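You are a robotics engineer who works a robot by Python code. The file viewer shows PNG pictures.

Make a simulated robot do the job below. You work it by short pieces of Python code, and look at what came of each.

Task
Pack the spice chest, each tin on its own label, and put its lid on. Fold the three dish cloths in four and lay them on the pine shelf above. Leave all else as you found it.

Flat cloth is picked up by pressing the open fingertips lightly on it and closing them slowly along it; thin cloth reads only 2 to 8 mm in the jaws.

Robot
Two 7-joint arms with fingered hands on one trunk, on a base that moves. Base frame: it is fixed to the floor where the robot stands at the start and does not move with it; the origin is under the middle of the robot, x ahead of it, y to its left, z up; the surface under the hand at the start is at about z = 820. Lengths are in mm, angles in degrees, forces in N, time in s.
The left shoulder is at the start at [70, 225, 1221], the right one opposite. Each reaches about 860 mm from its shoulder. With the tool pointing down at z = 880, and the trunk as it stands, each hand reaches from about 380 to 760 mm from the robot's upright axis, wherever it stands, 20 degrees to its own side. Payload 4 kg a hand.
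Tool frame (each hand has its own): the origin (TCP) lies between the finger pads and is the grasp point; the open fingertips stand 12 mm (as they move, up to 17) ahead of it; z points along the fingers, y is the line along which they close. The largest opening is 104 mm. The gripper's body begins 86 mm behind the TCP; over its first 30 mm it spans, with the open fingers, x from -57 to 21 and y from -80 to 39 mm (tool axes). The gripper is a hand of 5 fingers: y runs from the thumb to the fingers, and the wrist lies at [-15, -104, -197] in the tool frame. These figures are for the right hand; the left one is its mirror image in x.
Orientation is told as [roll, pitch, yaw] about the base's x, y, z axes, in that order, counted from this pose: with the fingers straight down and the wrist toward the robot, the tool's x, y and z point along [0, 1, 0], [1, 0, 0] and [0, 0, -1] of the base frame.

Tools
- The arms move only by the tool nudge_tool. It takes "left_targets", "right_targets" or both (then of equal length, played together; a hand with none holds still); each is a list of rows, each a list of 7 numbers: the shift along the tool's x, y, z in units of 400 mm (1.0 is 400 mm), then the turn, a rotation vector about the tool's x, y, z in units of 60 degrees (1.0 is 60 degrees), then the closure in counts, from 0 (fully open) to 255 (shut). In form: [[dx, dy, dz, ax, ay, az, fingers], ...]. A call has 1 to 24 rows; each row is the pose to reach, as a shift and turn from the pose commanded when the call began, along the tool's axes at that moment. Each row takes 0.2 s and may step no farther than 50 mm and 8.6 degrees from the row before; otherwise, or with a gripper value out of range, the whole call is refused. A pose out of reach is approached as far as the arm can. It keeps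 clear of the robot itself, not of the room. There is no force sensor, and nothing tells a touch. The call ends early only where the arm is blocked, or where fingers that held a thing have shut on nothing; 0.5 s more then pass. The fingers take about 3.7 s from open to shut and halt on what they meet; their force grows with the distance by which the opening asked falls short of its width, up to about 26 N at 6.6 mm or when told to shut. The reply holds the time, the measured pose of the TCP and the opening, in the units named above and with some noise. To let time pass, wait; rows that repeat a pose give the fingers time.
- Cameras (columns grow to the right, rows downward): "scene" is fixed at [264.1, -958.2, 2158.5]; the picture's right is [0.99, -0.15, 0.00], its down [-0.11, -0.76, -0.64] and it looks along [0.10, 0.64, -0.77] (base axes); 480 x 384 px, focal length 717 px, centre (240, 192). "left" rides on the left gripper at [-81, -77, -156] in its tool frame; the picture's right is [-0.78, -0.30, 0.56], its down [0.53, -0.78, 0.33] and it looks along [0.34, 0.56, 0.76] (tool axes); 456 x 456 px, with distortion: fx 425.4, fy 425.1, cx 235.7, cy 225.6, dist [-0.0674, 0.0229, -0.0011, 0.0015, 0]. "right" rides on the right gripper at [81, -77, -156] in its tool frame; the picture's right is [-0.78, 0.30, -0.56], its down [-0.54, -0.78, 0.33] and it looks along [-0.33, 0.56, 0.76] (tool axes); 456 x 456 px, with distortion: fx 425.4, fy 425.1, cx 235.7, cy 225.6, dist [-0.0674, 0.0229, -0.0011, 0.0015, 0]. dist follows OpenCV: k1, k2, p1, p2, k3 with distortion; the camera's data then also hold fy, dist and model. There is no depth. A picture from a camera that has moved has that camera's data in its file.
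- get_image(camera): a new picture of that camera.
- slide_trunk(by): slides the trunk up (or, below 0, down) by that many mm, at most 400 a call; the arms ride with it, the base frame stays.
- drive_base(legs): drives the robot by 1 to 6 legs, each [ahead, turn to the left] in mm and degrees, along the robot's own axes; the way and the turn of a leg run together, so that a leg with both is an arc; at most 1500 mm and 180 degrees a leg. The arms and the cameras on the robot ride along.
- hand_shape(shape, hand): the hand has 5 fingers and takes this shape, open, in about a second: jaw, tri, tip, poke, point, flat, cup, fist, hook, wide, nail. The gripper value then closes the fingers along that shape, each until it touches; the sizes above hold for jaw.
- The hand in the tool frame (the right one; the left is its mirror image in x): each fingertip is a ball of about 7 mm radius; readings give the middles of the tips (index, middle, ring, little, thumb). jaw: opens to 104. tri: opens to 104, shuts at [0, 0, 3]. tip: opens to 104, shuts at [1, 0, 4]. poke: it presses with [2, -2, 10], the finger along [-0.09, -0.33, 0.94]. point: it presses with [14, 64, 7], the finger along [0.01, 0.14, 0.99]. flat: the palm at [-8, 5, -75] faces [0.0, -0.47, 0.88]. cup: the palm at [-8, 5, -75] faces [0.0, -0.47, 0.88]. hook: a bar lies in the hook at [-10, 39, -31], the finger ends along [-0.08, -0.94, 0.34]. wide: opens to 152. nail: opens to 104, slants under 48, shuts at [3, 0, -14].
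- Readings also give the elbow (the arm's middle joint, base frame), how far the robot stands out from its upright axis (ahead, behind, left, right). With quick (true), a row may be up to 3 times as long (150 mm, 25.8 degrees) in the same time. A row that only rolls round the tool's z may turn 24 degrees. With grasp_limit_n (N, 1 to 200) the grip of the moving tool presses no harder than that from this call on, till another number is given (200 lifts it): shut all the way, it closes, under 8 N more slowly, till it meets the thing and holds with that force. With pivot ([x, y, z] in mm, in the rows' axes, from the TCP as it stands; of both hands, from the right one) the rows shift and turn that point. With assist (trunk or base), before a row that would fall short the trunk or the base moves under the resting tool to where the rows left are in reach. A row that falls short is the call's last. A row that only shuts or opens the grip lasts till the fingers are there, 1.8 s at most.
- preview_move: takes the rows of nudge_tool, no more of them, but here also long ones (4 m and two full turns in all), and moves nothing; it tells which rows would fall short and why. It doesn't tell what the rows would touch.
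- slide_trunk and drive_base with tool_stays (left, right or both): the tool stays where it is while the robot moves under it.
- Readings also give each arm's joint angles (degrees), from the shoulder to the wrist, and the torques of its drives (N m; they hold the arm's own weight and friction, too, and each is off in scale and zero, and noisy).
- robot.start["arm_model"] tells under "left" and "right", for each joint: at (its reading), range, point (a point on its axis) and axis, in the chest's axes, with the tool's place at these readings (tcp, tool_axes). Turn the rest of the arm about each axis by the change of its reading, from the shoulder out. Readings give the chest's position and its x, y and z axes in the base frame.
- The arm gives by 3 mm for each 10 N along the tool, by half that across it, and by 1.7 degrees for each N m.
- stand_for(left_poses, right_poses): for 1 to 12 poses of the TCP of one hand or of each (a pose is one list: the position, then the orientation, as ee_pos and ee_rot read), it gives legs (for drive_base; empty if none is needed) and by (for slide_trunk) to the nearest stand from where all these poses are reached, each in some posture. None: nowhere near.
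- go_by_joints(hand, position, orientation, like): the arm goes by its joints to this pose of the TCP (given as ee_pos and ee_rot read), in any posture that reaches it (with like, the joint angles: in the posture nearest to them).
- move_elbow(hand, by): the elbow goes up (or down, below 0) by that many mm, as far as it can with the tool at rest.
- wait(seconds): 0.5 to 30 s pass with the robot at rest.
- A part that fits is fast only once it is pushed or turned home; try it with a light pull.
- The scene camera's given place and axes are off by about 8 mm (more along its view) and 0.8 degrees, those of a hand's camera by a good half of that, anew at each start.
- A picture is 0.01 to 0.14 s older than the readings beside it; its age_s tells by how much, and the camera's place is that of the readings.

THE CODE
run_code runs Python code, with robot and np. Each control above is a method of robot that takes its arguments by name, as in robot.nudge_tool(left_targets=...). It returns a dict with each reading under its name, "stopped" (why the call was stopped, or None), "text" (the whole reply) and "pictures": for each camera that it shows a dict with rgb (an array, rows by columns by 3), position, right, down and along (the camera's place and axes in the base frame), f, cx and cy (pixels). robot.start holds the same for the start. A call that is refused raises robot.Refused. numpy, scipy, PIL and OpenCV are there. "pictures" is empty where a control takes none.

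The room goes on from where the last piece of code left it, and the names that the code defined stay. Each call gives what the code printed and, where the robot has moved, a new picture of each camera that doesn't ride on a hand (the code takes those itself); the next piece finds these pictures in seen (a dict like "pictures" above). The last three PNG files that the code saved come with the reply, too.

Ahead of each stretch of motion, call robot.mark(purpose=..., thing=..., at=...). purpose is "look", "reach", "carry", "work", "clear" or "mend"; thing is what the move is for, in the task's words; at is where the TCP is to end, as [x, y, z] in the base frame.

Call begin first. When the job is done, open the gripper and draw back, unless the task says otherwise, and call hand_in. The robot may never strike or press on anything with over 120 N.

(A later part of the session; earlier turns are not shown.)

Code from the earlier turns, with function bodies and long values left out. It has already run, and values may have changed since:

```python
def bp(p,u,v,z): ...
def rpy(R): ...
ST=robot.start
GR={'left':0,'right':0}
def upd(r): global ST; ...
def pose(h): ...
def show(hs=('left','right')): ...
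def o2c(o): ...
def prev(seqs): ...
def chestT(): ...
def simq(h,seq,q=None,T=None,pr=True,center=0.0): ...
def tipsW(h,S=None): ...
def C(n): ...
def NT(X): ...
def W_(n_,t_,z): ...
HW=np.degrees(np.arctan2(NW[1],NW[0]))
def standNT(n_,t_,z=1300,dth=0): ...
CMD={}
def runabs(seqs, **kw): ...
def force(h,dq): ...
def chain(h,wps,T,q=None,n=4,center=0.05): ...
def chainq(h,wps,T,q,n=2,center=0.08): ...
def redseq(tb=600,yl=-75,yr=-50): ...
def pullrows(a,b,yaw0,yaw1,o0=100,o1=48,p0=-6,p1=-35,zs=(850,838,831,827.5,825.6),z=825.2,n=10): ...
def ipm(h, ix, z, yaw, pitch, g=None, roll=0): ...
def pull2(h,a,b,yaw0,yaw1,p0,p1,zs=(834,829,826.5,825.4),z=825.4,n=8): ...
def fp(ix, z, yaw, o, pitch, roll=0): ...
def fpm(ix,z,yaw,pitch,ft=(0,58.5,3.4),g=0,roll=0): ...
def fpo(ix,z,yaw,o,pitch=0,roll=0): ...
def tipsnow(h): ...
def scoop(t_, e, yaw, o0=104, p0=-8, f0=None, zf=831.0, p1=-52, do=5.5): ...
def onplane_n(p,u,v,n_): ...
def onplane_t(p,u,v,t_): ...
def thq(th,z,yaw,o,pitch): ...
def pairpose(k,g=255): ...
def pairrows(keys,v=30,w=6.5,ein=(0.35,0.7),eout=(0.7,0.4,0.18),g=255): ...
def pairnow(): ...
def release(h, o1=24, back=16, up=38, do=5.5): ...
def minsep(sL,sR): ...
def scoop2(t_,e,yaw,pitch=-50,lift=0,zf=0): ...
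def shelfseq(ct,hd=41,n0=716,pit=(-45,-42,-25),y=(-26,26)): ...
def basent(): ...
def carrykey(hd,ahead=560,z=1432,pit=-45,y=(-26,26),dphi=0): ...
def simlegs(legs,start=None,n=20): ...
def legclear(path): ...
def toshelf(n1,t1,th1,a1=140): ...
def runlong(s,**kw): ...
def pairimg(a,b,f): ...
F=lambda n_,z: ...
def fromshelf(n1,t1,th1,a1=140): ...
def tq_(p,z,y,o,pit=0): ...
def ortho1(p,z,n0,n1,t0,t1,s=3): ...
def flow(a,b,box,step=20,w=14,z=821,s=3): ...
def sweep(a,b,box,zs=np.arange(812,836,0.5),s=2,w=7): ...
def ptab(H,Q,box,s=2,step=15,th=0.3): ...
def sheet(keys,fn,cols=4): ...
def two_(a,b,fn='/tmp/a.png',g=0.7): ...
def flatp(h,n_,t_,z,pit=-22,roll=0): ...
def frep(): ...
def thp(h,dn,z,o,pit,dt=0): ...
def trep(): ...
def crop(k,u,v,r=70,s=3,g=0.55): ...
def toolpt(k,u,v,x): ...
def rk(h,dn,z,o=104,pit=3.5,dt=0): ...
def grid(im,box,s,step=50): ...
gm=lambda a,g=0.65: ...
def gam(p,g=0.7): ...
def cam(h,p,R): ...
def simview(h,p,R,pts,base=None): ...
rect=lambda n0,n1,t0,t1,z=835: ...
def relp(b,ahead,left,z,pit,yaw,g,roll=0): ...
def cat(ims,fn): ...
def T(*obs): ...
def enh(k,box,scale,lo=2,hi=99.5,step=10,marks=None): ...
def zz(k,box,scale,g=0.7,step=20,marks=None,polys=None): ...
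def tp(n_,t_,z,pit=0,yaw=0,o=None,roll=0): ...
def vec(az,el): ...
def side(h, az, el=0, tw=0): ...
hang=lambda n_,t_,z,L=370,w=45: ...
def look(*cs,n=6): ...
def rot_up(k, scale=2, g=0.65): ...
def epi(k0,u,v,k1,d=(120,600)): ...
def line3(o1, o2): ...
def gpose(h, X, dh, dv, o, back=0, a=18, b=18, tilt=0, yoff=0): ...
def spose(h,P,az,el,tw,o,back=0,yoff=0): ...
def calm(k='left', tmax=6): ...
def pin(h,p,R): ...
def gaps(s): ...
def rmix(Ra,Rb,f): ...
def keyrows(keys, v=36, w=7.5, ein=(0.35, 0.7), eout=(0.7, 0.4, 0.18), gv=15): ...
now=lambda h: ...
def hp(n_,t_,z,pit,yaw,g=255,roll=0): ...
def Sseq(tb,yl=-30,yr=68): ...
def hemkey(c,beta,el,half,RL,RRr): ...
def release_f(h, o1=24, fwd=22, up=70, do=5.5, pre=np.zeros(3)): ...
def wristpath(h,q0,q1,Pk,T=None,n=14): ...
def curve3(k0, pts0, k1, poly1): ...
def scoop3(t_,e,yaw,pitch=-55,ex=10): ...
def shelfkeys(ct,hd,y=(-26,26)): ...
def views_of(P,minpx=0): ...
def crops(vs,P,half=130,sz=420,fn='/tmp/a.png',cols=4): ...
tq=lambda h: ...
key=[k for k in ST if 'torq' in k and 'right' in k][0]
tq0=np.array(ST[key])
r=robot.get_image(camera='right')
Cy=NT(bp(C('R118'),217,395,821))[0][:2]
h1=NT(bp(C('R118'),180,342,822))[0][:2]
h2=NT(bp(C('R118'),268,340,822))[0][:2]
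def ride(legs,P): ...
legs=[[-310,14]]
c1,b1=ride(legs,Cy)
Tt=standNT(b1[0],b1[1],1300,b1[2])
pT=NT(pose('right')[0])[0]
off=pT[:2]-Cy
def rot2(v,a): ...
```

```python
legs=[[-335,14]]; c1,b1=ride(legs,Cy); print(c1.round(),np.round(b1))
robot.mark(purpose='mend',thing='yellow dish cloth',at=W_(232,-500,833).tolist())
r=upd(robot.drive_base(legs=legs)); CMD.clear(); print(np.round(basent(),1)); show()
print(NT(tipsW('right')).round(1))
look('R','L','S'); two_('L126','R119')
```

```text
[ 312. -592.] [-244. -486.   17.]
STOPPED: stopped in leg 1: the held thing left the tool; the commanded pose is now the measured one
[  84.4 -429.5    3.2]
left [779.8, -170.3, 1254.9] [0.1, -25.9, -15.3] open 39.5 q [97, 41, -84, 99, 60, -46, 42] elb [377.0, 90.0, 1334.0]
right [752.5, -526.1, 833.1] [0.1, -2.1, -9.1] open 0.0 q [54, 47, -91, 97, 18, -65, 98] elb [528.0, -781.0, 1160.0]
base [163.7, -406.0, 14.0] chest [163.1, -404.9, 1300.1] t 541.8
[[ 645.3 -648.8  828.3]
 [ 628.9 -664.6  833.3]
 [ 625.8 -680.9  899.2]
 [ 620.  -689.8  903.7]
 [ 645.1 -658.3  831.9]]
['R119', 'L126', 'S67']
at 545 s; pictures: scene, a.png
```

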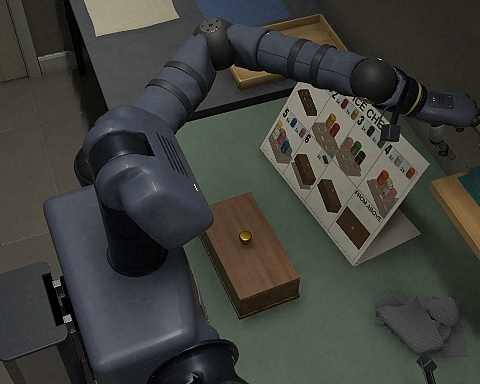

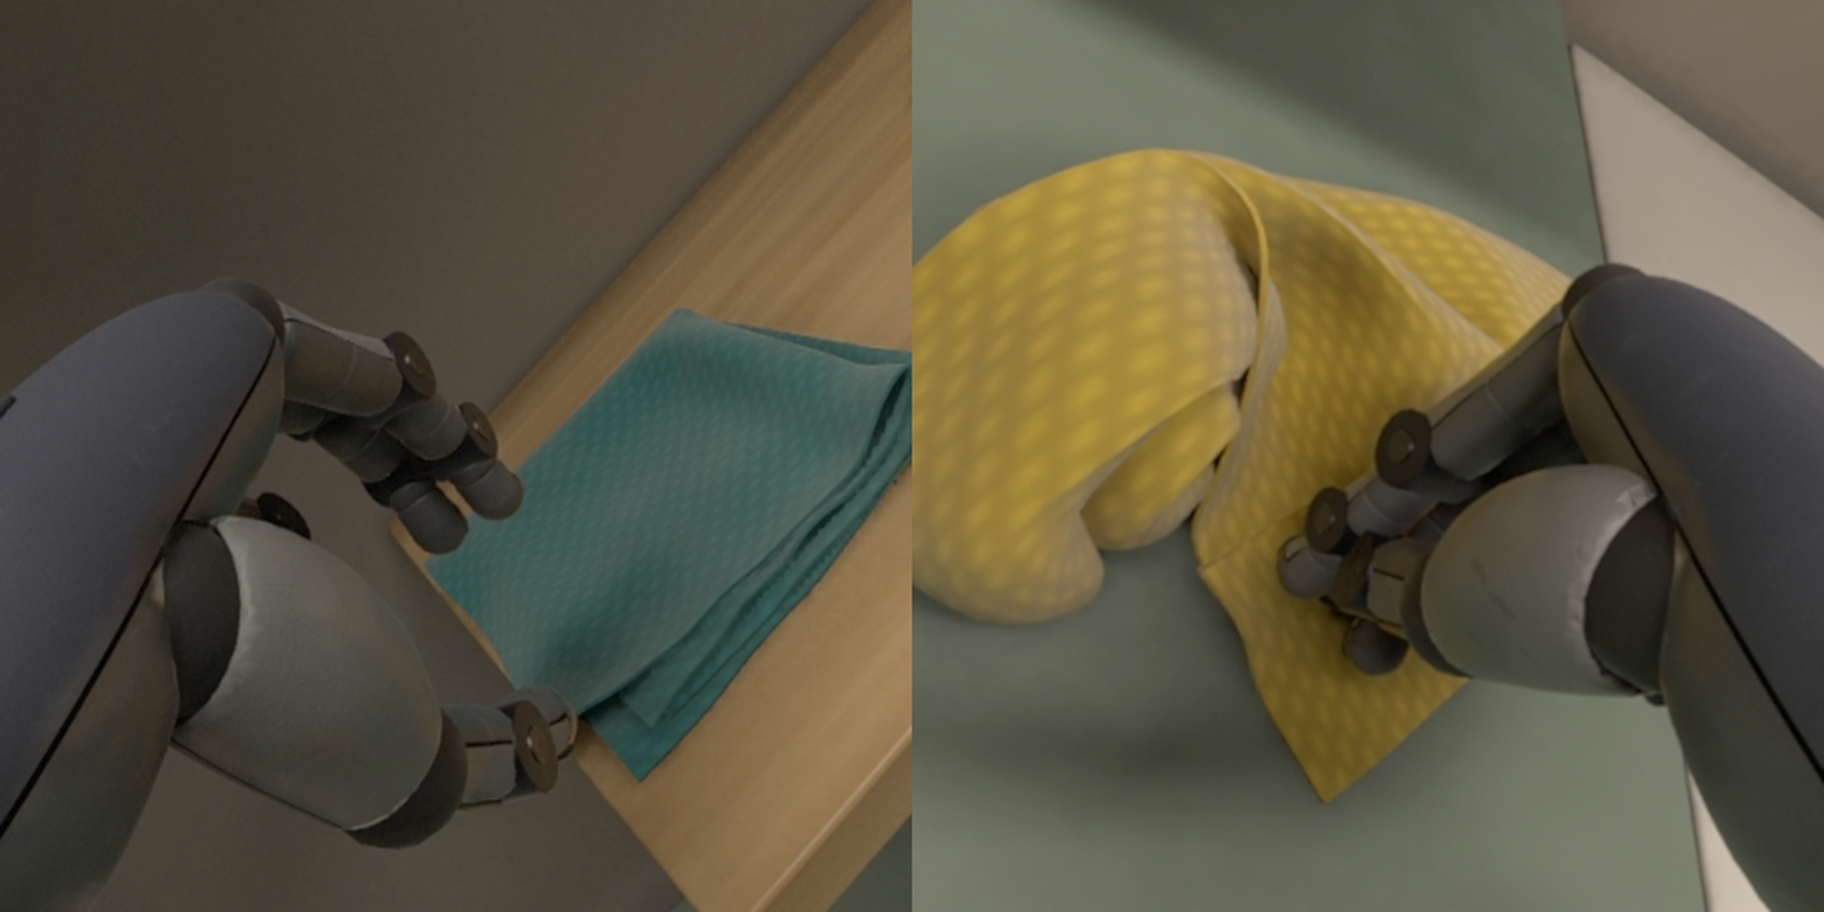

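```python
F0=Cy+np.array([38,0.]); yw=-18
p,R=pose('right'); GR['right']=255
rows=[(p+[0,0,7],R,o2c(6)),fpo(F0+[2,1],838,yw-1,12,1),fpo(F0,837,yw,18,5),fpo(F0,834,yw,22,8),fpo(F0,830.5,yw,22,8),fpo(F0,828,yw,22,8)]
r=runabs({'right':rows}); print(force('right',np.array(ST[key])-tq0).round(1),NT(tipsW('right')).round(1),ST['right_opening'])
look('R'); cat([zz('R120',(90,200,330,440),4,0.6)],'/tmp/a.png')
```

```text
[-0.4 -0.5  4.5] [[ 640.  -653.7  828.7]
 [ 635.  -672.   829.7]
 [ 613.6 -681.3  891.6]
 [ 610.  -692.7  897.9]
 [ 603.1 -651.5  834.7]] 22.7
['R120']
at 549 s; pictures: scene, a.png
```

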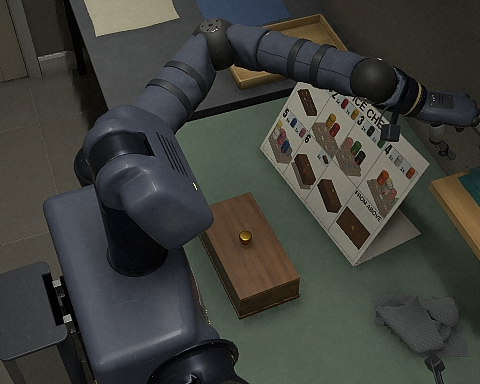

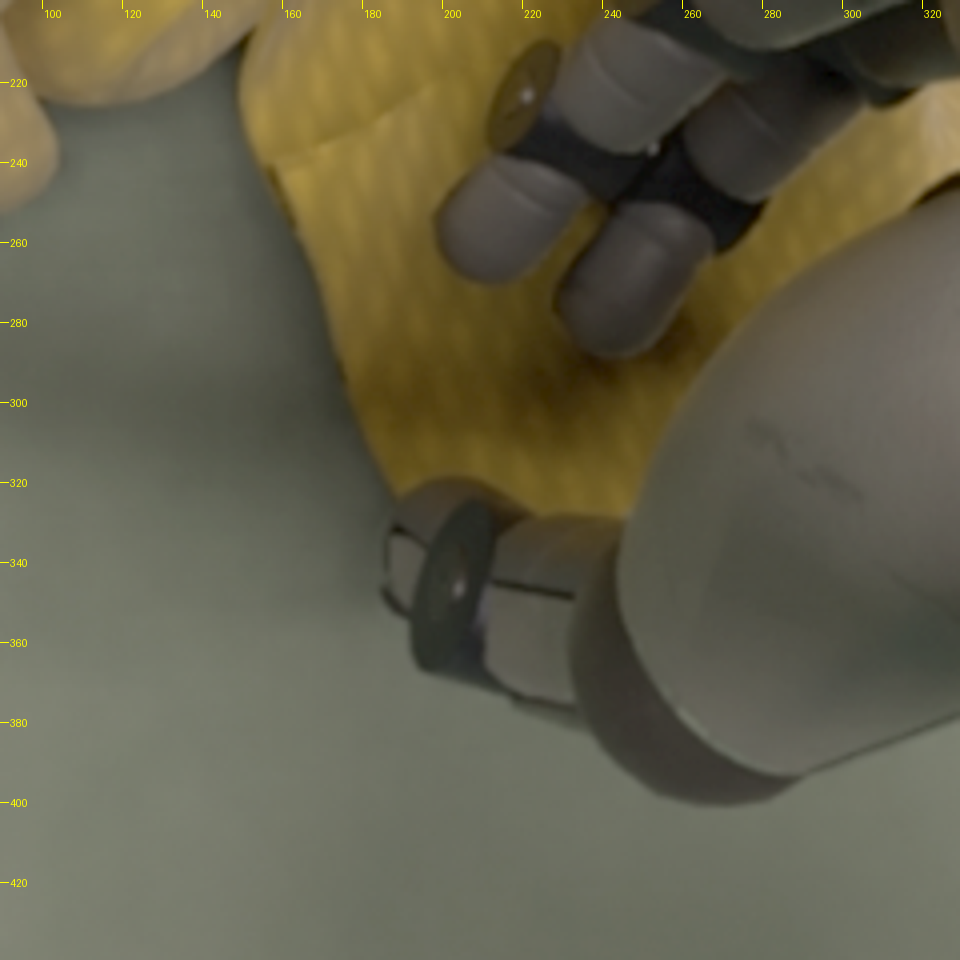

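```python
legs=[[-345,14]]
r=upd(robot.drive_base(legs=legs)); CMD.clear(); print(np.round(basent(),1)); show()
print(NT(tipsW('right')).round(1),force('right',np.array(ST[key])-tq0).round(1))
look('R','L','S'); two_('L127','R121')
```

```text
[-259.5 -490.1   17.6]
left [381.4, -151.1, 1255.0] [0.1, -25.9, -1.1] open 39.5 q [97, 41, -84, 99, 60, -46, 42] elb [-73.0, 3.0, 1334.0]
right [424.2, -510.8, 834.5] [0.1, 8.0, 7.1] open 23.0 q [56, 49, -90, 97, 32, -63, 88] elb [290.0, -813.0, 1171.0]
base [-162.7, -530.1, 28.4] chest [-158.8, -529.7, 1300.1] t 551.9
[[ 338.1 -573.   828.9]
 [ 338.  -592.1  829. ]
 [ 319.5 -606.2  890.9]
 [ 318.8 -618.1  897.3]
 [ 302.1 -580.   834. ]] [-0.9 -1.5  4.4]
['R121', 'L127', 'S68']
at 552 s; pictures: scene, a.png
```

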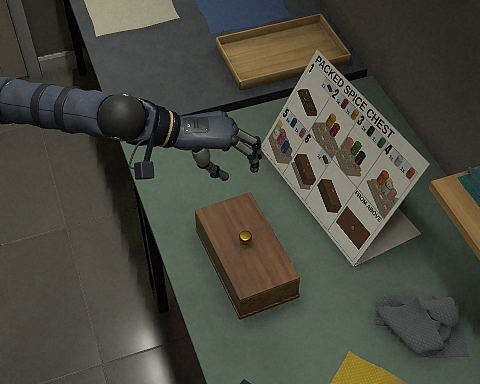

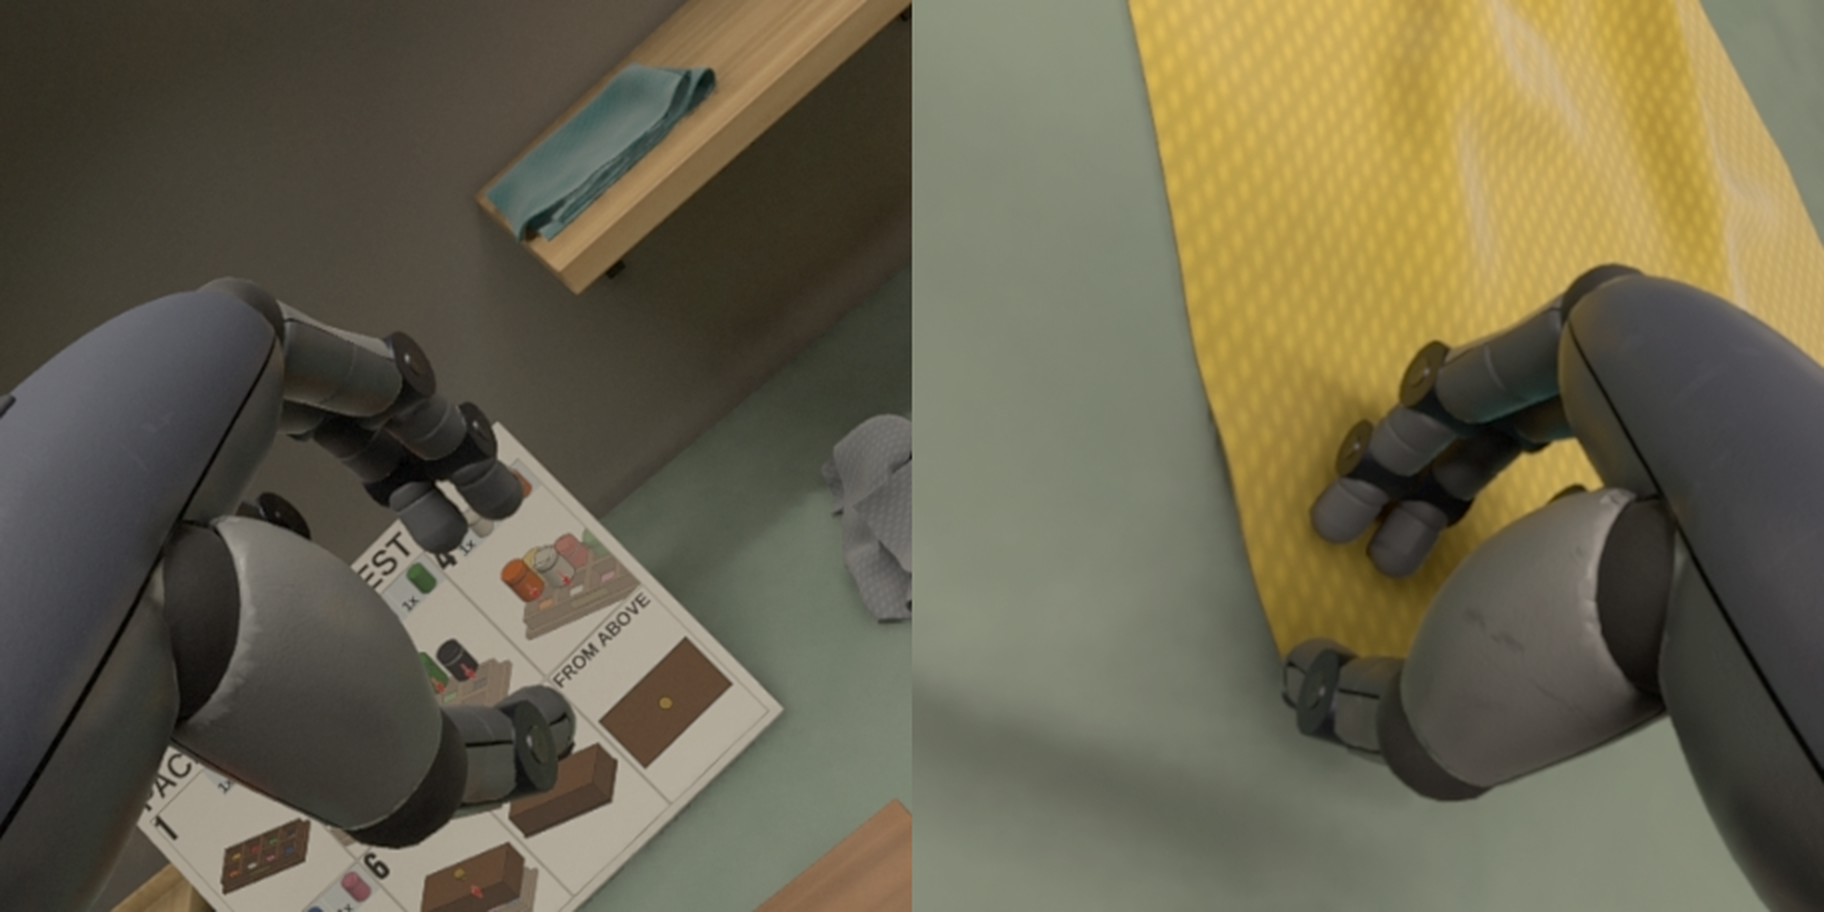

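```python
bb=(200,800,-900,-300)
cat([grid(gm(ortho1(C(k),822,*bb,1.4)),bb,1.4) for k in ('R121','S68')],'/tmp/a.png')
print(NT(bp(C('S68'),349.5,351,821)).round(),NT(bp(C('S68'),331,383,821)).round(),NT(bp(C('S68'),403,380,821)).round())
```

```text
[[ 524. -401.  821.]] [[ 459. -453.  821.]] [[ 597. -495.  821.]]
at 552 s; pictures: a.png
```

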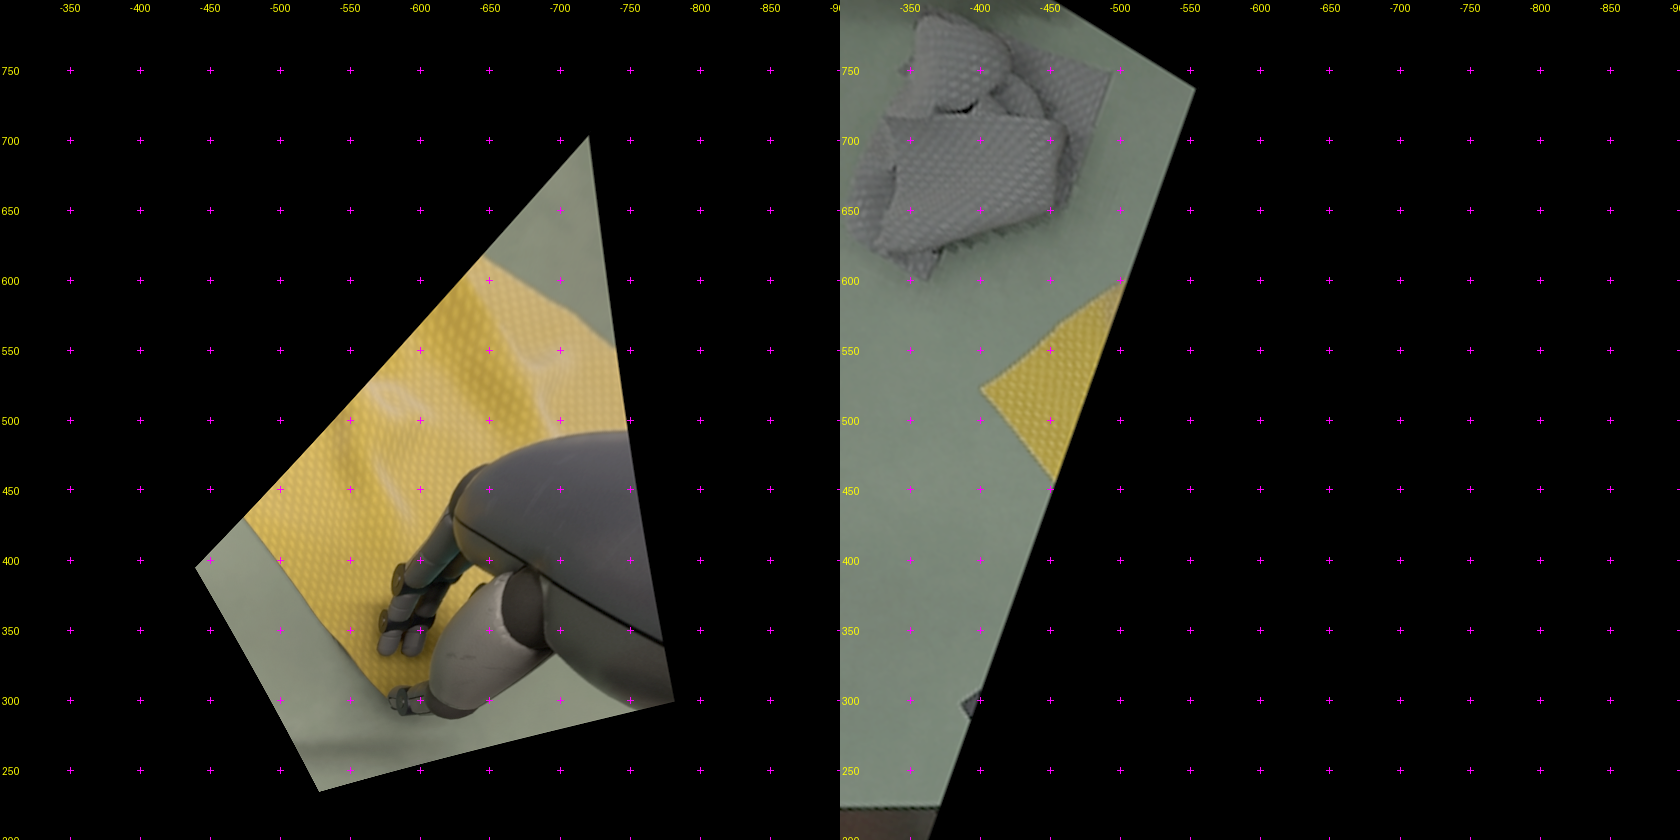

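```python
def foldseq(tb,sg,yl,yr,near='left',pl=(-25,-20,-10),pr=(-15,-15,0),nn=222,nf=482):
    K=[('top',tb,1140),('out',tb+sg*190,928),('end',tb+sg*72,838)]
    nl,nr=(nn,nf) if near=='left' else (nf,nn)
    return [(nm,hp(nl,t_,z,p_,yl)) for (nm,t_,z),p_ in zip(K,pl)],[(nm,hp(nr,t_,z,p_,yr)) for (nm,t_,z),p_ in zip(K,pr)]
qL0=np.array([61,19,-70,132,24,-77,53.]); qR0=np.array([87,43,-82,71,-64,55,138.])
for bn,bt,th,z in [(-260,-490,17.6,1300),(-260,-490,30,1300),(-260,-490,40,1300),(-240,-560,30,1300),(-220,-600,30,1300)]:
    Tt=standNT(bn,bt,z,th)
    for tb in (-400,-440):
        res=[chainq('left',foldseq(tb,-1,y,78)[0],Tt,qL0) for y in (0,20,40)]
        print(bn,bt,th,tb,res,chainq('right',foldseq(tb,-1,0,85)[1],Tt,qR0))
```

```text
-260 -490 17.6 -400 [(10, 'out'), (0, 'out'), (-101, 'out')] (-45, 'end')
-260 -490 17.6 -440 [(3, 'out'), (-49, 'out'), (-139, 'out')] (-38, 'end')
-260 -490 30 -400 [(0, 'out'), (-128, 'out'), (-100, 'out')] (2, 'end')
-260 -490 30 -440 [(-74, 'out'), (-198, 'out'), (-119, 'out')] (6, 'end')
-260 -490 40 -400 [(-113, 'out'), (-131, 'out'), (-233, 'out')] (23, 'end')
-260 -490 40 -440 [(-182, 'out'), (-255, 'out'), (-263, 'out')] (24, 'end')
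-240 -560 30 -400 [(13, 'out'), (3, 'out'), (-89, 'out')] (9, 'end')
-240 -560 30 -440 [(6, 'out'), (-40, 'out'), (-145, 'out')] (15, 'end')
-220 -600 30 -400 [(21, 'out'), (10, 'top'), (0, 'out')] (14, 'end')
-220 -600 30 -440 [(14, 'out'), (5, 'out'), (-72, 'out')] (22, 'end')
at 552 s; pictures: none, as the robot has not moved
```

```python
mir=lambda q:np.array(q,float)
for bn,bt,th in [(-180,-497,-27),(-180,-497,-15),(-150,-497,-27),(-220,-490,-27)]:
    Tt=standNT(bn,bt,1300,th)
    for tb,sg in ((-510,-1),(-735,1)):
        rr=[chainq('right',foldseq(tb,sg,-78,y,'right',pl=(-15,-15,0),pr=(-25,-20,-10))[1],Tt,qL0) for y in (-15,-30,-45)]
        ll=[chainq('left',foldseq(tb,sg,y,0,'right',pl=(-15,-15,-5))[0],Tt,qR0) for y in (-65,-80)]
        print(bn,bt,th,tb,'R',rr,'L',ll)
```

```text
-180 -497 -27 -510 R [(1, 'top'), (-18, 'top'), (-42, 'top')] L [(6, 'top'), (33, 'top')]
-180 -497 -27 -735 R [(11, 'top'), (1, 'top'), (0, 'out')] L [(6, 'top'), (17, 'top')]
-180 -497 -15 -510 R [(2, 'top'), (-9, 'top'), (-31, 'top')] L [(10, 'top'), (19, 'end')]
-180 -497 -15 -735 R [(-9, 'top'), (1, 'out'), (0, 'out')] L [(3, 'top'), (-20, 'end')]
-150 -497 -27 -510 R [(0, 'top'), (-19, 'top'), (-42, 'top')] L [(0, 'top'), (29, 'top')]
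-150 -497 -27 -735 R [(5, 'top'), (1, 'out'), (-3, 'out')] L [(0, 'top'), (9, 'top')]
-220 -490 -27 -510 R [(0, 'top'), (-12, 'top'), (-38, 'top')] L [(13, 'out'), (22, 'end')]
-220 -490 -27 -735 R [(19, 'top'), (3, 'top'), (2, 'out')] L [(2, 'top'), (2, 'end')]
at 552 s; pictures: none, as the robot has not moved
```

```python
for bn,bt,th,z in [(-200,-490,-35,1300),(-230,-490,-35,1300),(-230,-490,-25,1300),(-230,-490,-35,1240),(-200,-490,-45,1300),(-210,-430,-28,1300),(-210,-400,-25,1300),(-200,-380,-25,1300)]:
    Tt=standNT(bn,bt,z,th)
    for tb,sg in ((-560,-1),):
        rr=[chainq('right',foldseq(tb,sg,-78,y,'right',pl=(-15,-15,0),pr=(-30,-25,-15))[1],Tt,qL0) for y in (-30,-45,-56)]
        ll=[chainq('left',foldseq(tb,sg,y,0,'right',pl=(-20,-20,-15))[0],Tt,qR0) for y in (-65,-80,-95)]
        print(bn,bt,th,z,tb,'R',rr,'L',ll)
```

```text
-200 -490 -35 1300 -560 R [(0, 'top'), (-24, 'top'), (-45, 'top')] L [(2, 'top'), (35, 'top'), (19, 'out')]
-230 -490 -35 1300 -560 R [(1, 'top'), (-24, 'top'), (-46, 'top')] L [(10, 'top'), (25, 'end'), (-18, 'out')]
-230 -490 -25 1300 -560 R [(3, 'top'), (-13, 'top'), (-33, 'top')] L [(13, 'top'), (-10, 'out'), (-47, 'out')]
-230 -490 -35 1240 -560 R [(-11, 'top'), (-39, 'top'), (-61, 'top')] L [(7, 'top'), (34, 'top'), (13, 'out')]
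-200 -490 -45 1300 -560 R [(-12, 'top'), (-38, 'top'), (-60, 'top')] L [(4, 'top'), (38, 'top'), (33, 'end')]
-210 -430 -28 1300 -560 R [(5, 'top'), (0, 'top'), (-13, 'top')] L [(0, 'top'), (-10, 'out'), (-47, 'out')]
-210 -400 -25 1300 -560 R [(6, 'top'), (4, 'top'), (0, 'top')] L [(-9, 'out'), (-29, 'out'), (-93, 'out')]
-200 -380 -25 1300 -560 R [(6, 'top'), (6, 'top'), (0, 'top')] L [(-15, 'out'), (-40, 'out'), (-97, 'out')]
at 552 s; pictures: none, as the robot has not moved
```

```python
def hs(h,n_,t_,z,az,el,tw=0,g=255): R=side(h,az,el,tw); return (W_(n_,t_,z)-R@[0,-1.5,4.],R,g)
for bn,bt,th in [(-260,-490,17.6),(-215,-480,20),(-230,-485,25)]:
    Tt=standNT(bn,bt,1300,th)
    for tb in (-410,-450):
        K=[('top',tb,1140),('out',tb-190,928),('end',tb-72,838)]
        res=[((az,el),chainq('left',[(nm,hs('left',222,t_,z,az,el)) for nm,t_,z in K],Tt,qL0)) for az,el in [(-20,-45),(-35,-45),(-35,-60),(-50,-45)]]
        print(bn,bt,th,tb,res,chainq('right',foldseq(tb,-1,0,78)[1],Tt,qR0))
print(rpy(side('left',-35,-45))-[0,0,HW])
```

```text
-260 -490 17.6 -410 [((-20, -45), (-17, 'out')), ((-35, -45), (5, 'top')), ((-35, -60), (2, 'out')), ((-50, -45), (13, 'out'))] (-31, 'end')
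-260 -490 17.6 -450 [((-20, -45), (-64, 'out')), ((-35, -45), (0, 'out')), ((-35, -60), (-49, 'out')), ((-50, -45), (7, 'out'))] (-25, 'end')
-215 -480 20 -410 [((-20, -45), (-27, 'out')), ((-35, -45), (1, 'top')), ((-35, -60), (0, 'out')), ((-50, -45), (11, 'top'))] (22, 'end')
-215 -480 20 -450 [((-20, -45), (-96, 'out')), ((-35, -45), (-1, 'out')), ((-35, -60), (-87, 'out')), ((-50, -45), (7, 'out'))] (24, 'end')
-230 -485 25 -410 [((-20, -45), (-57, 'out')), ((-35, -45), (2, 'out')), ((-35, -60), (-48, 'out')), ((-50, -45), (10, 'out'))] (23, 'end')
-230 -485 25 -450 [((-20, -45), (-129, 'out')), ((-35, -45), (-51, 'out')), ((-35, -60), (-109, 'out')), ((-50, -45), (4, 'out'))] (25, 'end')
[-45.   0.  55.]
at 552 s; pictures: none, as the robot has not moved
```

```python
Tn=chestT(); Fn=NT(tipsW('right'))[:2,:2].mean(0); print(Fn)
for yw in (-10,-25,-40):
    chain('right',[('a',fpo(Fn,828,-4,22,8)),('b',fpo((285,-480),828,(yw-4)/2,22,6)),('c',fpo((234,-375),828,yw,22,5))],Tn)
for z in (1240,):
    Tt=standNT(*basent()[:2],z,basent()[2]); tb=-410; K=[('top',tb,1140),('out',tb-190,928),('end',tb-72,838)]
    print([((az,el),chainq('left',[(nm,hs('left',222,t_,z_,az,el)) for nm,t_,z_ in K],Tt,qL0)) for az,el in [(-35,-45),(-45,-45)]],chainq('right',foldseq(tb,-1,0,78)[1],Tt,qR0))
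```

```text
[ 338.05298901 -582.53735364]
r a        [ 321. -581.  834.] q [52, 49, -85, 97, 31, -64, 85] marg 47 elb [ 125. -854. 1159.] wr [ 244. -591. 1044.]  0 0
r b        [ 268. -478.  833.] q [45, 34, -79, 99, 20, -82, 94] marg 33 elb [ 124. -782. 1101.] wr [ 183. -483. 1041.]  0 0
r c        [ 217. -372.  833.] q [42, 15, -78, 91, 13, -93, 99] marg 21 elb [ 110. -681. 1064.] wr [ 128. -372. 1039.]  0 0
r a        [ 321. -581.  834.] q [52, 49, -85, 97, 31, -64, 85] marg 47 elb [ 125. -854. 1159.] wr [ 244. -591. 1044.]  0 0
r b        [ 268. -476.  833.] q [45, 31, -78, 97, 20, -86, 100] marg 28 elb [ 125. -769. 1097.] wr [ 184. -469. 1041.]  0 0
r c        [ 218. -368.  833.] q [43, 10, -77, 85, 14, -100, 111] marg 14 elb [ 107. -653. 1063.] wr [ 133. -345. 1039.]  0 0
r a        [ 321. -581.  834.] q [52, 49, -85, 97, 31, -64, 85] marg 47 elb [ 125. -854. 1159.] wr [ 244. -591. 1044.]  0 0
r b        [ 269. -473.  833.] q [45, 29, -78, 95, 21, -91, 106] marg 24 elb [ 126. -757. 1094.] wr [ 186. -456. 1041.]  0 0
r c        [ 221. -364.  833.] q [44, 6, -75, 78, 17, -106, 122] marg 9 elb [ 104. -626. 1065.] wr [ 144. -319. 1039.]  0 0
[((-35, -45), (0, 'top')), ((-45, -45), (4, 'top'))] (-8, 'end')
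at 552 s; pictures: none, as the robot has not moved
```

```python
KR=[(*pose('right'),GR['right'])]+[fpo(P_,828,y,22,p_) for P_,y,p_ in [((292,-528),-11,7),((258,-458),-21,6),((237,-380),-30,5)]]
KR[0]=fpo(Fn,828,-3.7,22,8)
s=keyrows({'right':KR},v=20); print(len(s['right']),prev(s))
robot.mark(purpose='work',thing='yellow dish cloth',at=s['right'][-1][0].tolist())
r=runabs(s); show(['right']); print(NT(tipsW('right')).round(1))
look('R','S'); bb=(150,700,-850,-250)
cat([grid(gm(ortho1(C(k),822,*bb,1.4)),bb,1.4) for k in ('R122','S69')],'/tmp/a.png'); cat([zz('R122',(0,0,456,456),2)],'/tmp/b.png')
```

```text
15 every row is in reach
right [287.2, -322.9, 834.0] [-0.1, 5.0, -19.1] open 22.7 q [50, 10, -86, 84, 24, -100, 121] elb [252.0, -610.0, 1092.0]
base [-162.7, -530.1, 28.5] chest [-159.1, -529.6, 1300.5] t 555.4
[[ 240.2 -372.2  828.2]
 [ 232.6 -387.6  828.1]
 [ 207.  -391.3  890.5]
 [ 200.9 -401.5  896.8]
 [ 205.4 -361.7  832.5]]
['R122', 'S69']
at 555 s; pictures: scene, a.png, b.png
```

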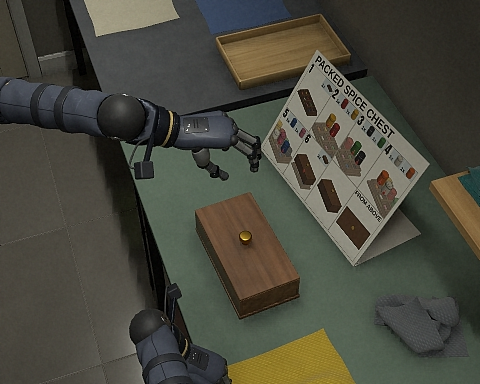

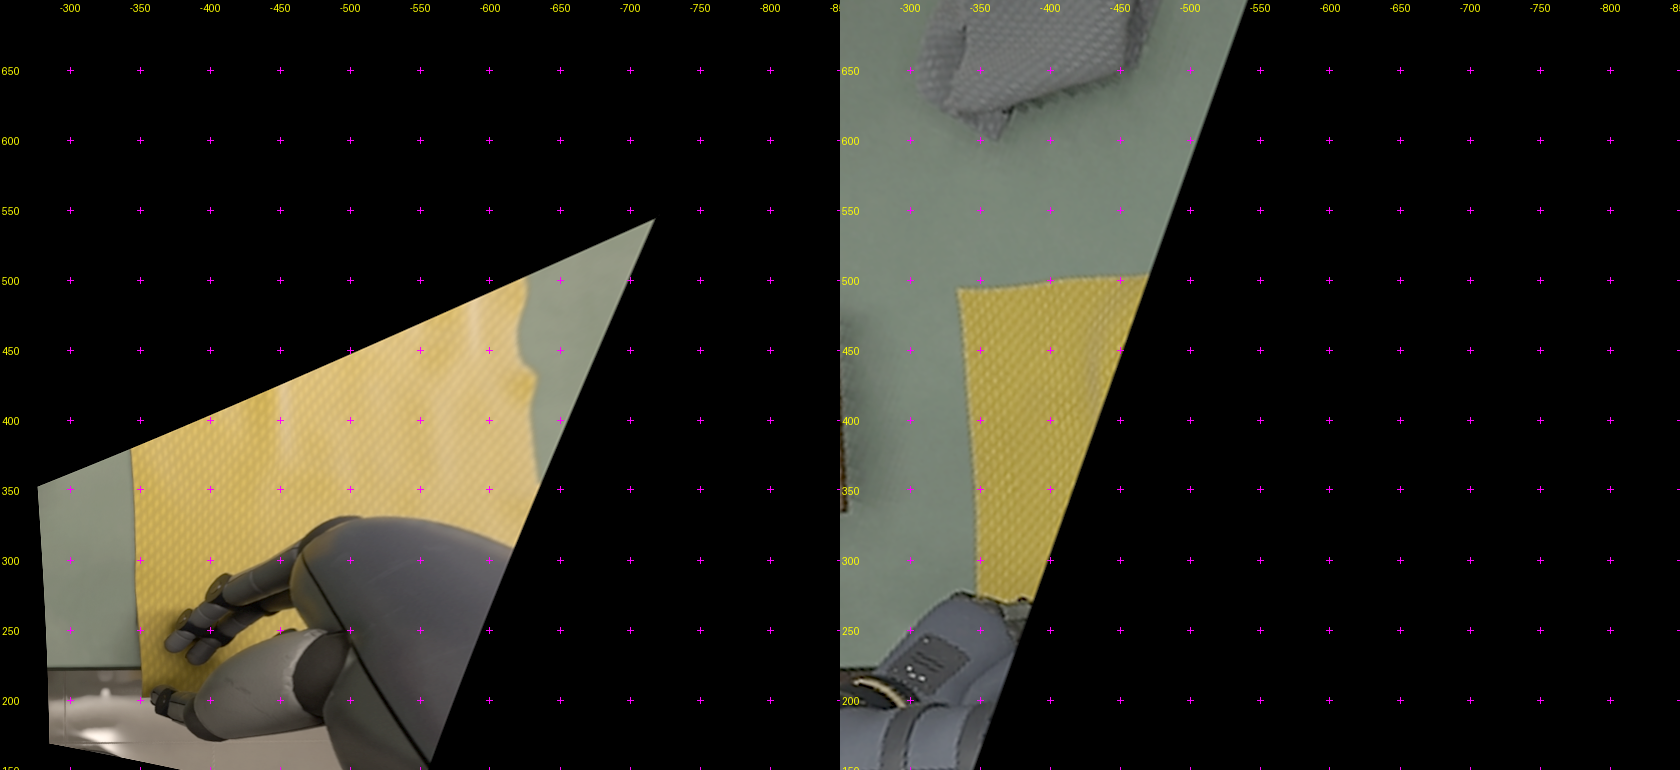

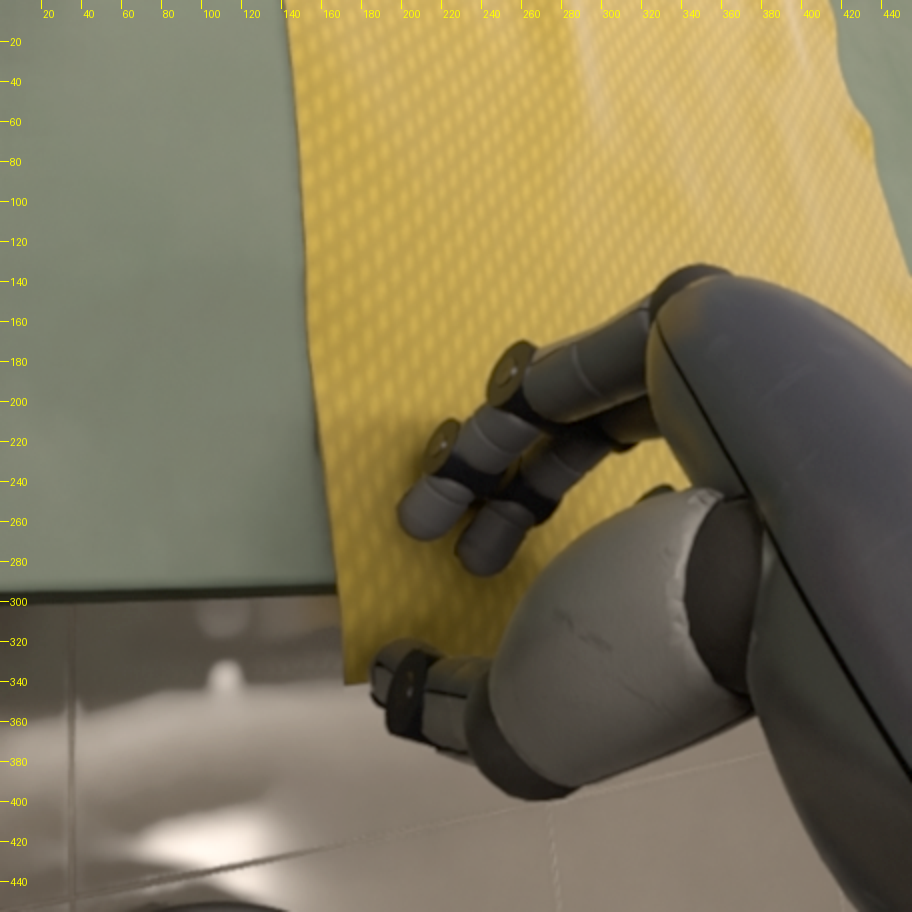

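```python
rows=[fpo((237,-380+d),828,-30-d*0.14,22,5) for d in (5,13,21,26)]
r=runabs({'right':rows})
look('R','S')
cat([grid(gm(ortho1(C(k),821,*bb,1.4)),bb,1.4) for k in ('R123','S70')],'/tmp/a.png')
```

```text
['R123', 'S70']
at 557 s; pictures: scene, a.png
```

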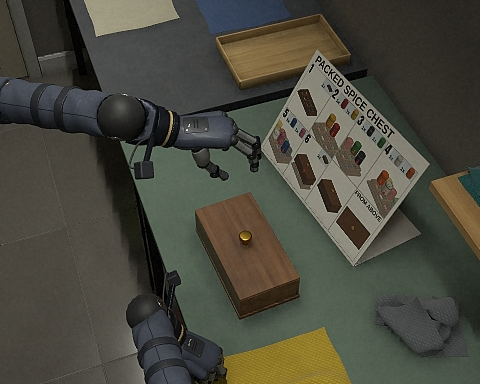

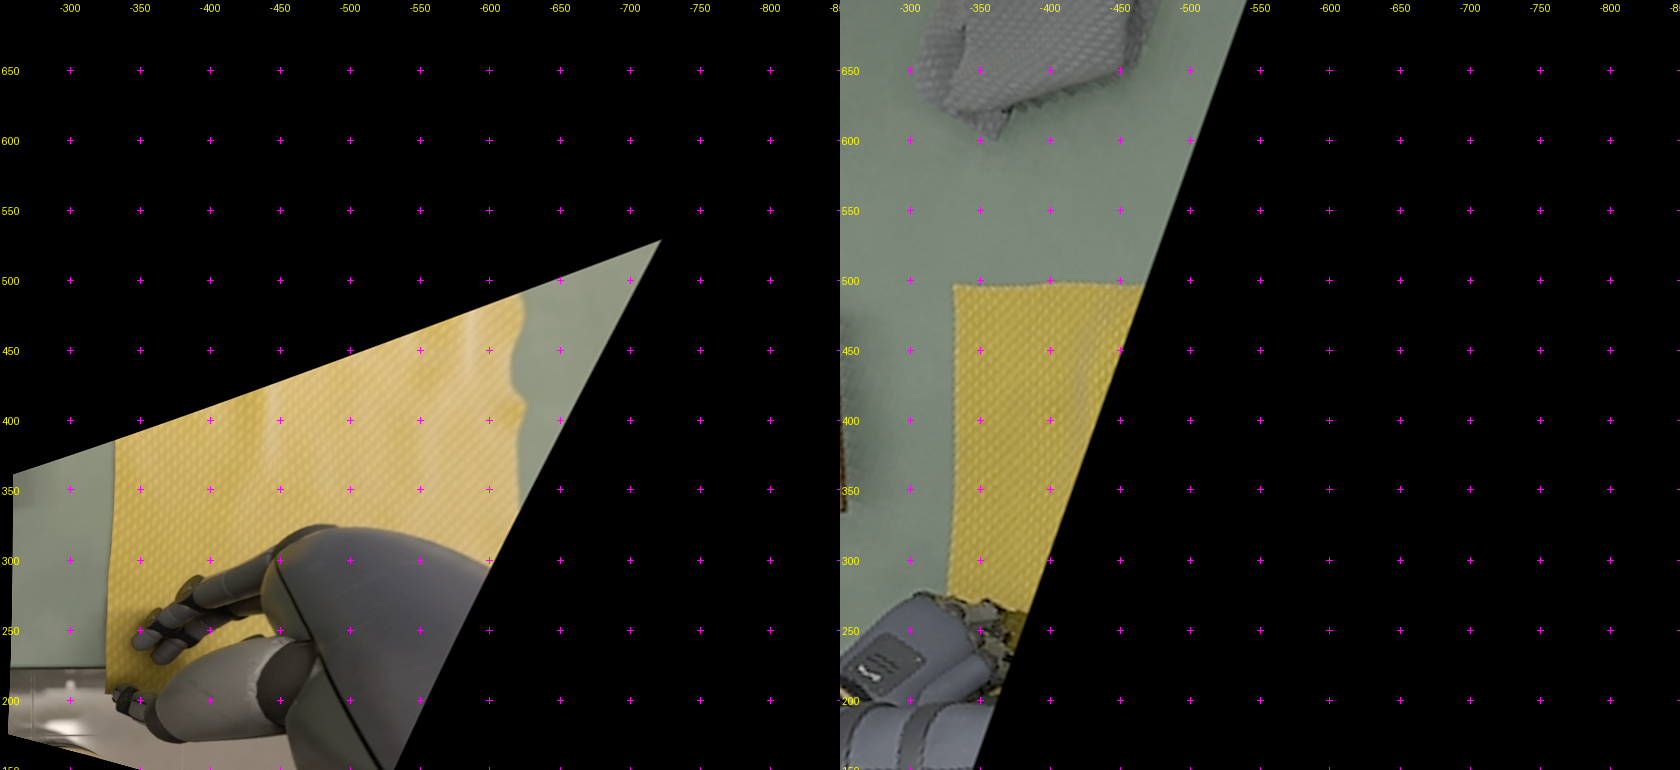

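```python
e=224; yL,yR=-40,12
preL=thq((e-62,-342+14),796,yL,47,-50); preR=thq((e-62,-601),796,yR,47,-50)
KR=[(*CMD['right'],GR['right']),tp(212,-375,868,-3,-27,26),tp(170,-480,895,-22,-10,34),tp(150,-575,870,-40,5,42),preR]
KL=[now('left'),tp(315,-205,1215,-28,-16,40),tp(215,-200,1085,-36,-27,42),tp(150,-280,920,-45,-37,45),preL]
s=keyrows({'left':KL,'right':KR},v=40); print(len(s['left']),minsep(s['left'],s['right']),prev(s))
Tn=chestT(); chain('left',[(str(i),k) for i,k in enumerate(KL)],Tn); chain('right',[(str(i),k) for i,k in enumerate(KR)],Tn)
```

```text
17 [221, 200, 183, 177, 180, 176, 180, 188, 196, 203, 208, 209, 210, 210, 207, 205, 204] right hand would fall short: row 9, 10, 11, 12, 13, 14, 15, 16, 17 (row 9: joint 3, 6 at its end (1 is at the shoulder); short by 12.0 mm and 3.0 degrees; another posture of the arm reaches the last pose; with assist the robot looks for a place from which the rows are in reach)
l 0        [ 346. -220. 1255.] q [94, 41, -81, 99, 59, -48, 40] marg 45 elb [ -69.   16. 1324.] wr [ 173. -168. 1387.]  0 0
l 1        [ 315. -205. 1215.] q [84, 48, -75, 106, 57, -43, 35] marg 37 elb [-106.   39. 1279.] wr [ 141. -140. 1340.]  0 0
l 2        [ 215. -200. 1085.] q [55, 66, -72, 119, 40, -14, 33] marg 24 elb [-221.   64. 1218.] wr [  43.  -96. 1183.]  0 0
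l 3        [ 150. -280.  920.] q [15, 51, -57, 107, 11, 11, 29] marg 37 elb [-267.    2. 1092.] wr [ -11. -140.  986.]  0 0
l 4        [ 176. -340.  821.] q [16, 33, -61, 80, 5, 27, 24] marg 55 elb [-224.  -73. 1026.] wr [  18. -188.  868.]  0 0
r 0        [ 222. -344.  833.] q [50, 5, -84, 77, 24, -100, 123] marg 14 elb [ 124. -615. 1090.] wr [ 142. -309. 1039.]  0 0
r 1        [ 212. -375.  868.] q [51, 10, -87, 91, 18, -109, 121] marg 6 elb [ 133. -644. 1093.] wr [ 103. -336. 1060.]  0 0
r 2        [ 170. -480.  895.] q [21, 27, -75, 119, -33, -108, 92] marg 7 elb [  26. -774. 1018.] wr [-1.000e+00 -4.650e+02  1.039e+03]  0 0
r 3        [ 150. -575.  870.] q [-10, 44, -61, 119, -69, -77, 103] marg 25 elb [ -88. -901. 1053.] wr [ -55. -608.  954.]  0 0
r 4        [ 180. -597.  821.] q [-10, 44, -59, 100, -87, -68, 124] marg 43 elb [ -90. -900. 1052.] wr [ -31. -657.  868.]  0 0
at 557 s; pictures: scene
```

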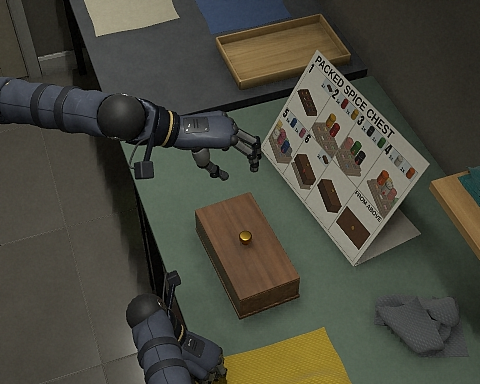

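```python
yL,yR=-12,20
preL=thq((e-62,-342+4),796,yL,47,-50); preR=thq((e-62,-603),796,yR,47,-50)
KR=[(*CMD['right'],GR['right']),tp(232,-385,862,0,-17,26),tp(215,-490,880,-16,12,34),tp(170,-585,865,-38,22,42),preR]
KL=[now('left'),tp(315,-215,1215,-27,-11,40),tp(235,-235,1085,-32,-10,42),tp(165,-300,920,-42,-10,45),preL]
s=keyrows({'left':KL,'right':KR},v=40); print(len(s['left']),minsep(s['left'],s['right']),prev(s))
for h in s:
    print(h,[q.round().astype(int).tolist() for q,W,ep,er in simq(h,s[h]+(scoop2(-342,e,yL) if h=='left' else scoop2(-601,e,yR))[::4],pr=False)][::2])
```

```text
18 [226, 212, 194, 185, 183, 186, 178, 168, 164, 165, 168, 171, 168, 160, 151, 144, 139, 137] every row is in reach
left [[97, 42, -84, 100, 59, -46, 43], [93, 46, -85, 107, 52, -45, 48], [87, 51, -85, 115, 40, -45, 57], [76, 54, -85, 122, 23, -45, 66], [62, 55, -85, 127, 0, -46, 77], [46, 53, -85, 126, -25, -47, 86], [33, 48, -85, 119, -49, -47, 97], [25, 39, -85, 102, -72, -46, 113], [24, 32, -87, 90, -84, -48, 125], [26, 27, -87, 81, -86, -46, 130], [27, 28, -86, 84, -83, -45, 128]]
right [[52, 6, -86, 79, 25, -100, 122], [54, 14, -90, 91, 23, -98, 116], [56, 24, -96, 104, 16, -94, 111], [58, 35, -104, 115, 4, -88, 109], [56, 45, -112, 122, -14, -83, 110], [52, 53, -119, 124, -36, -81, 117], [46, 56, -124, 120, -55, -83, 124], [41, 52, -124, 110, -64, -90, 131], [37, 48, -123, 101, -67, -94, 136], [39, 47, -122, 95, -65, -90, 140], [40, 49, -122, 98, -65, -89, 139]]
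at 557 s; pictures: scene
```

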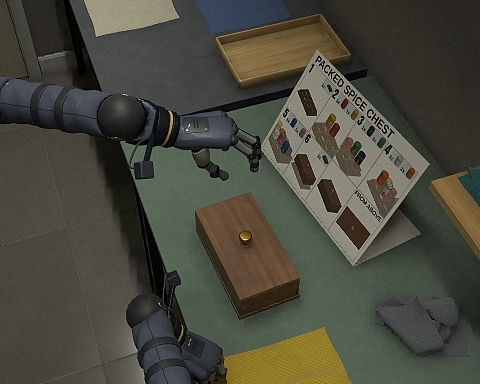

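```python
yL=-25; preL=thq((e-62,-342+8),796,yL,47,-50)
KL=[now('left'),tp(315,-215,1215,-27,-12,40),tp(235,-235,1085,-32,-15,42),tp(165,-295,920,-42,-20,45),preL]
s=keyrows({'left':KL,'right':KR},v=40); print(len(s['left']),min(minsep(s['left'],s['right'])),prev(s))
robot.mark(purpose='reach',thing='yellow dish cloth',at=scoop2(-601,e,yR)[-1][0].tolist())
r=runabs(s); show()
look('L','R','S'); two_('L128','R124')
```

```text
18 177 every row is in reach
left [239.8, -302.6, 821.3] [0.3, -50.0, -14.6] open 45.9 q [20, 34, -77, 86, -112, -32, 148] elb [-194.1, -101.0, 1035.0]
right [288.1, -552.5, 821.1] [0.0, -50.1, 30.8] open 45.1 q [34, 48, -120, 100, -69, -93, 136] elb [228.0, -843.0, 1101.0]
base [-162.7, -530.1, 28.5] chest [-158.4, -529.5, 1300.2] t 560.8
['L128', 'R124', 'S71']
at 561 s; pictures: scene, a.png
```

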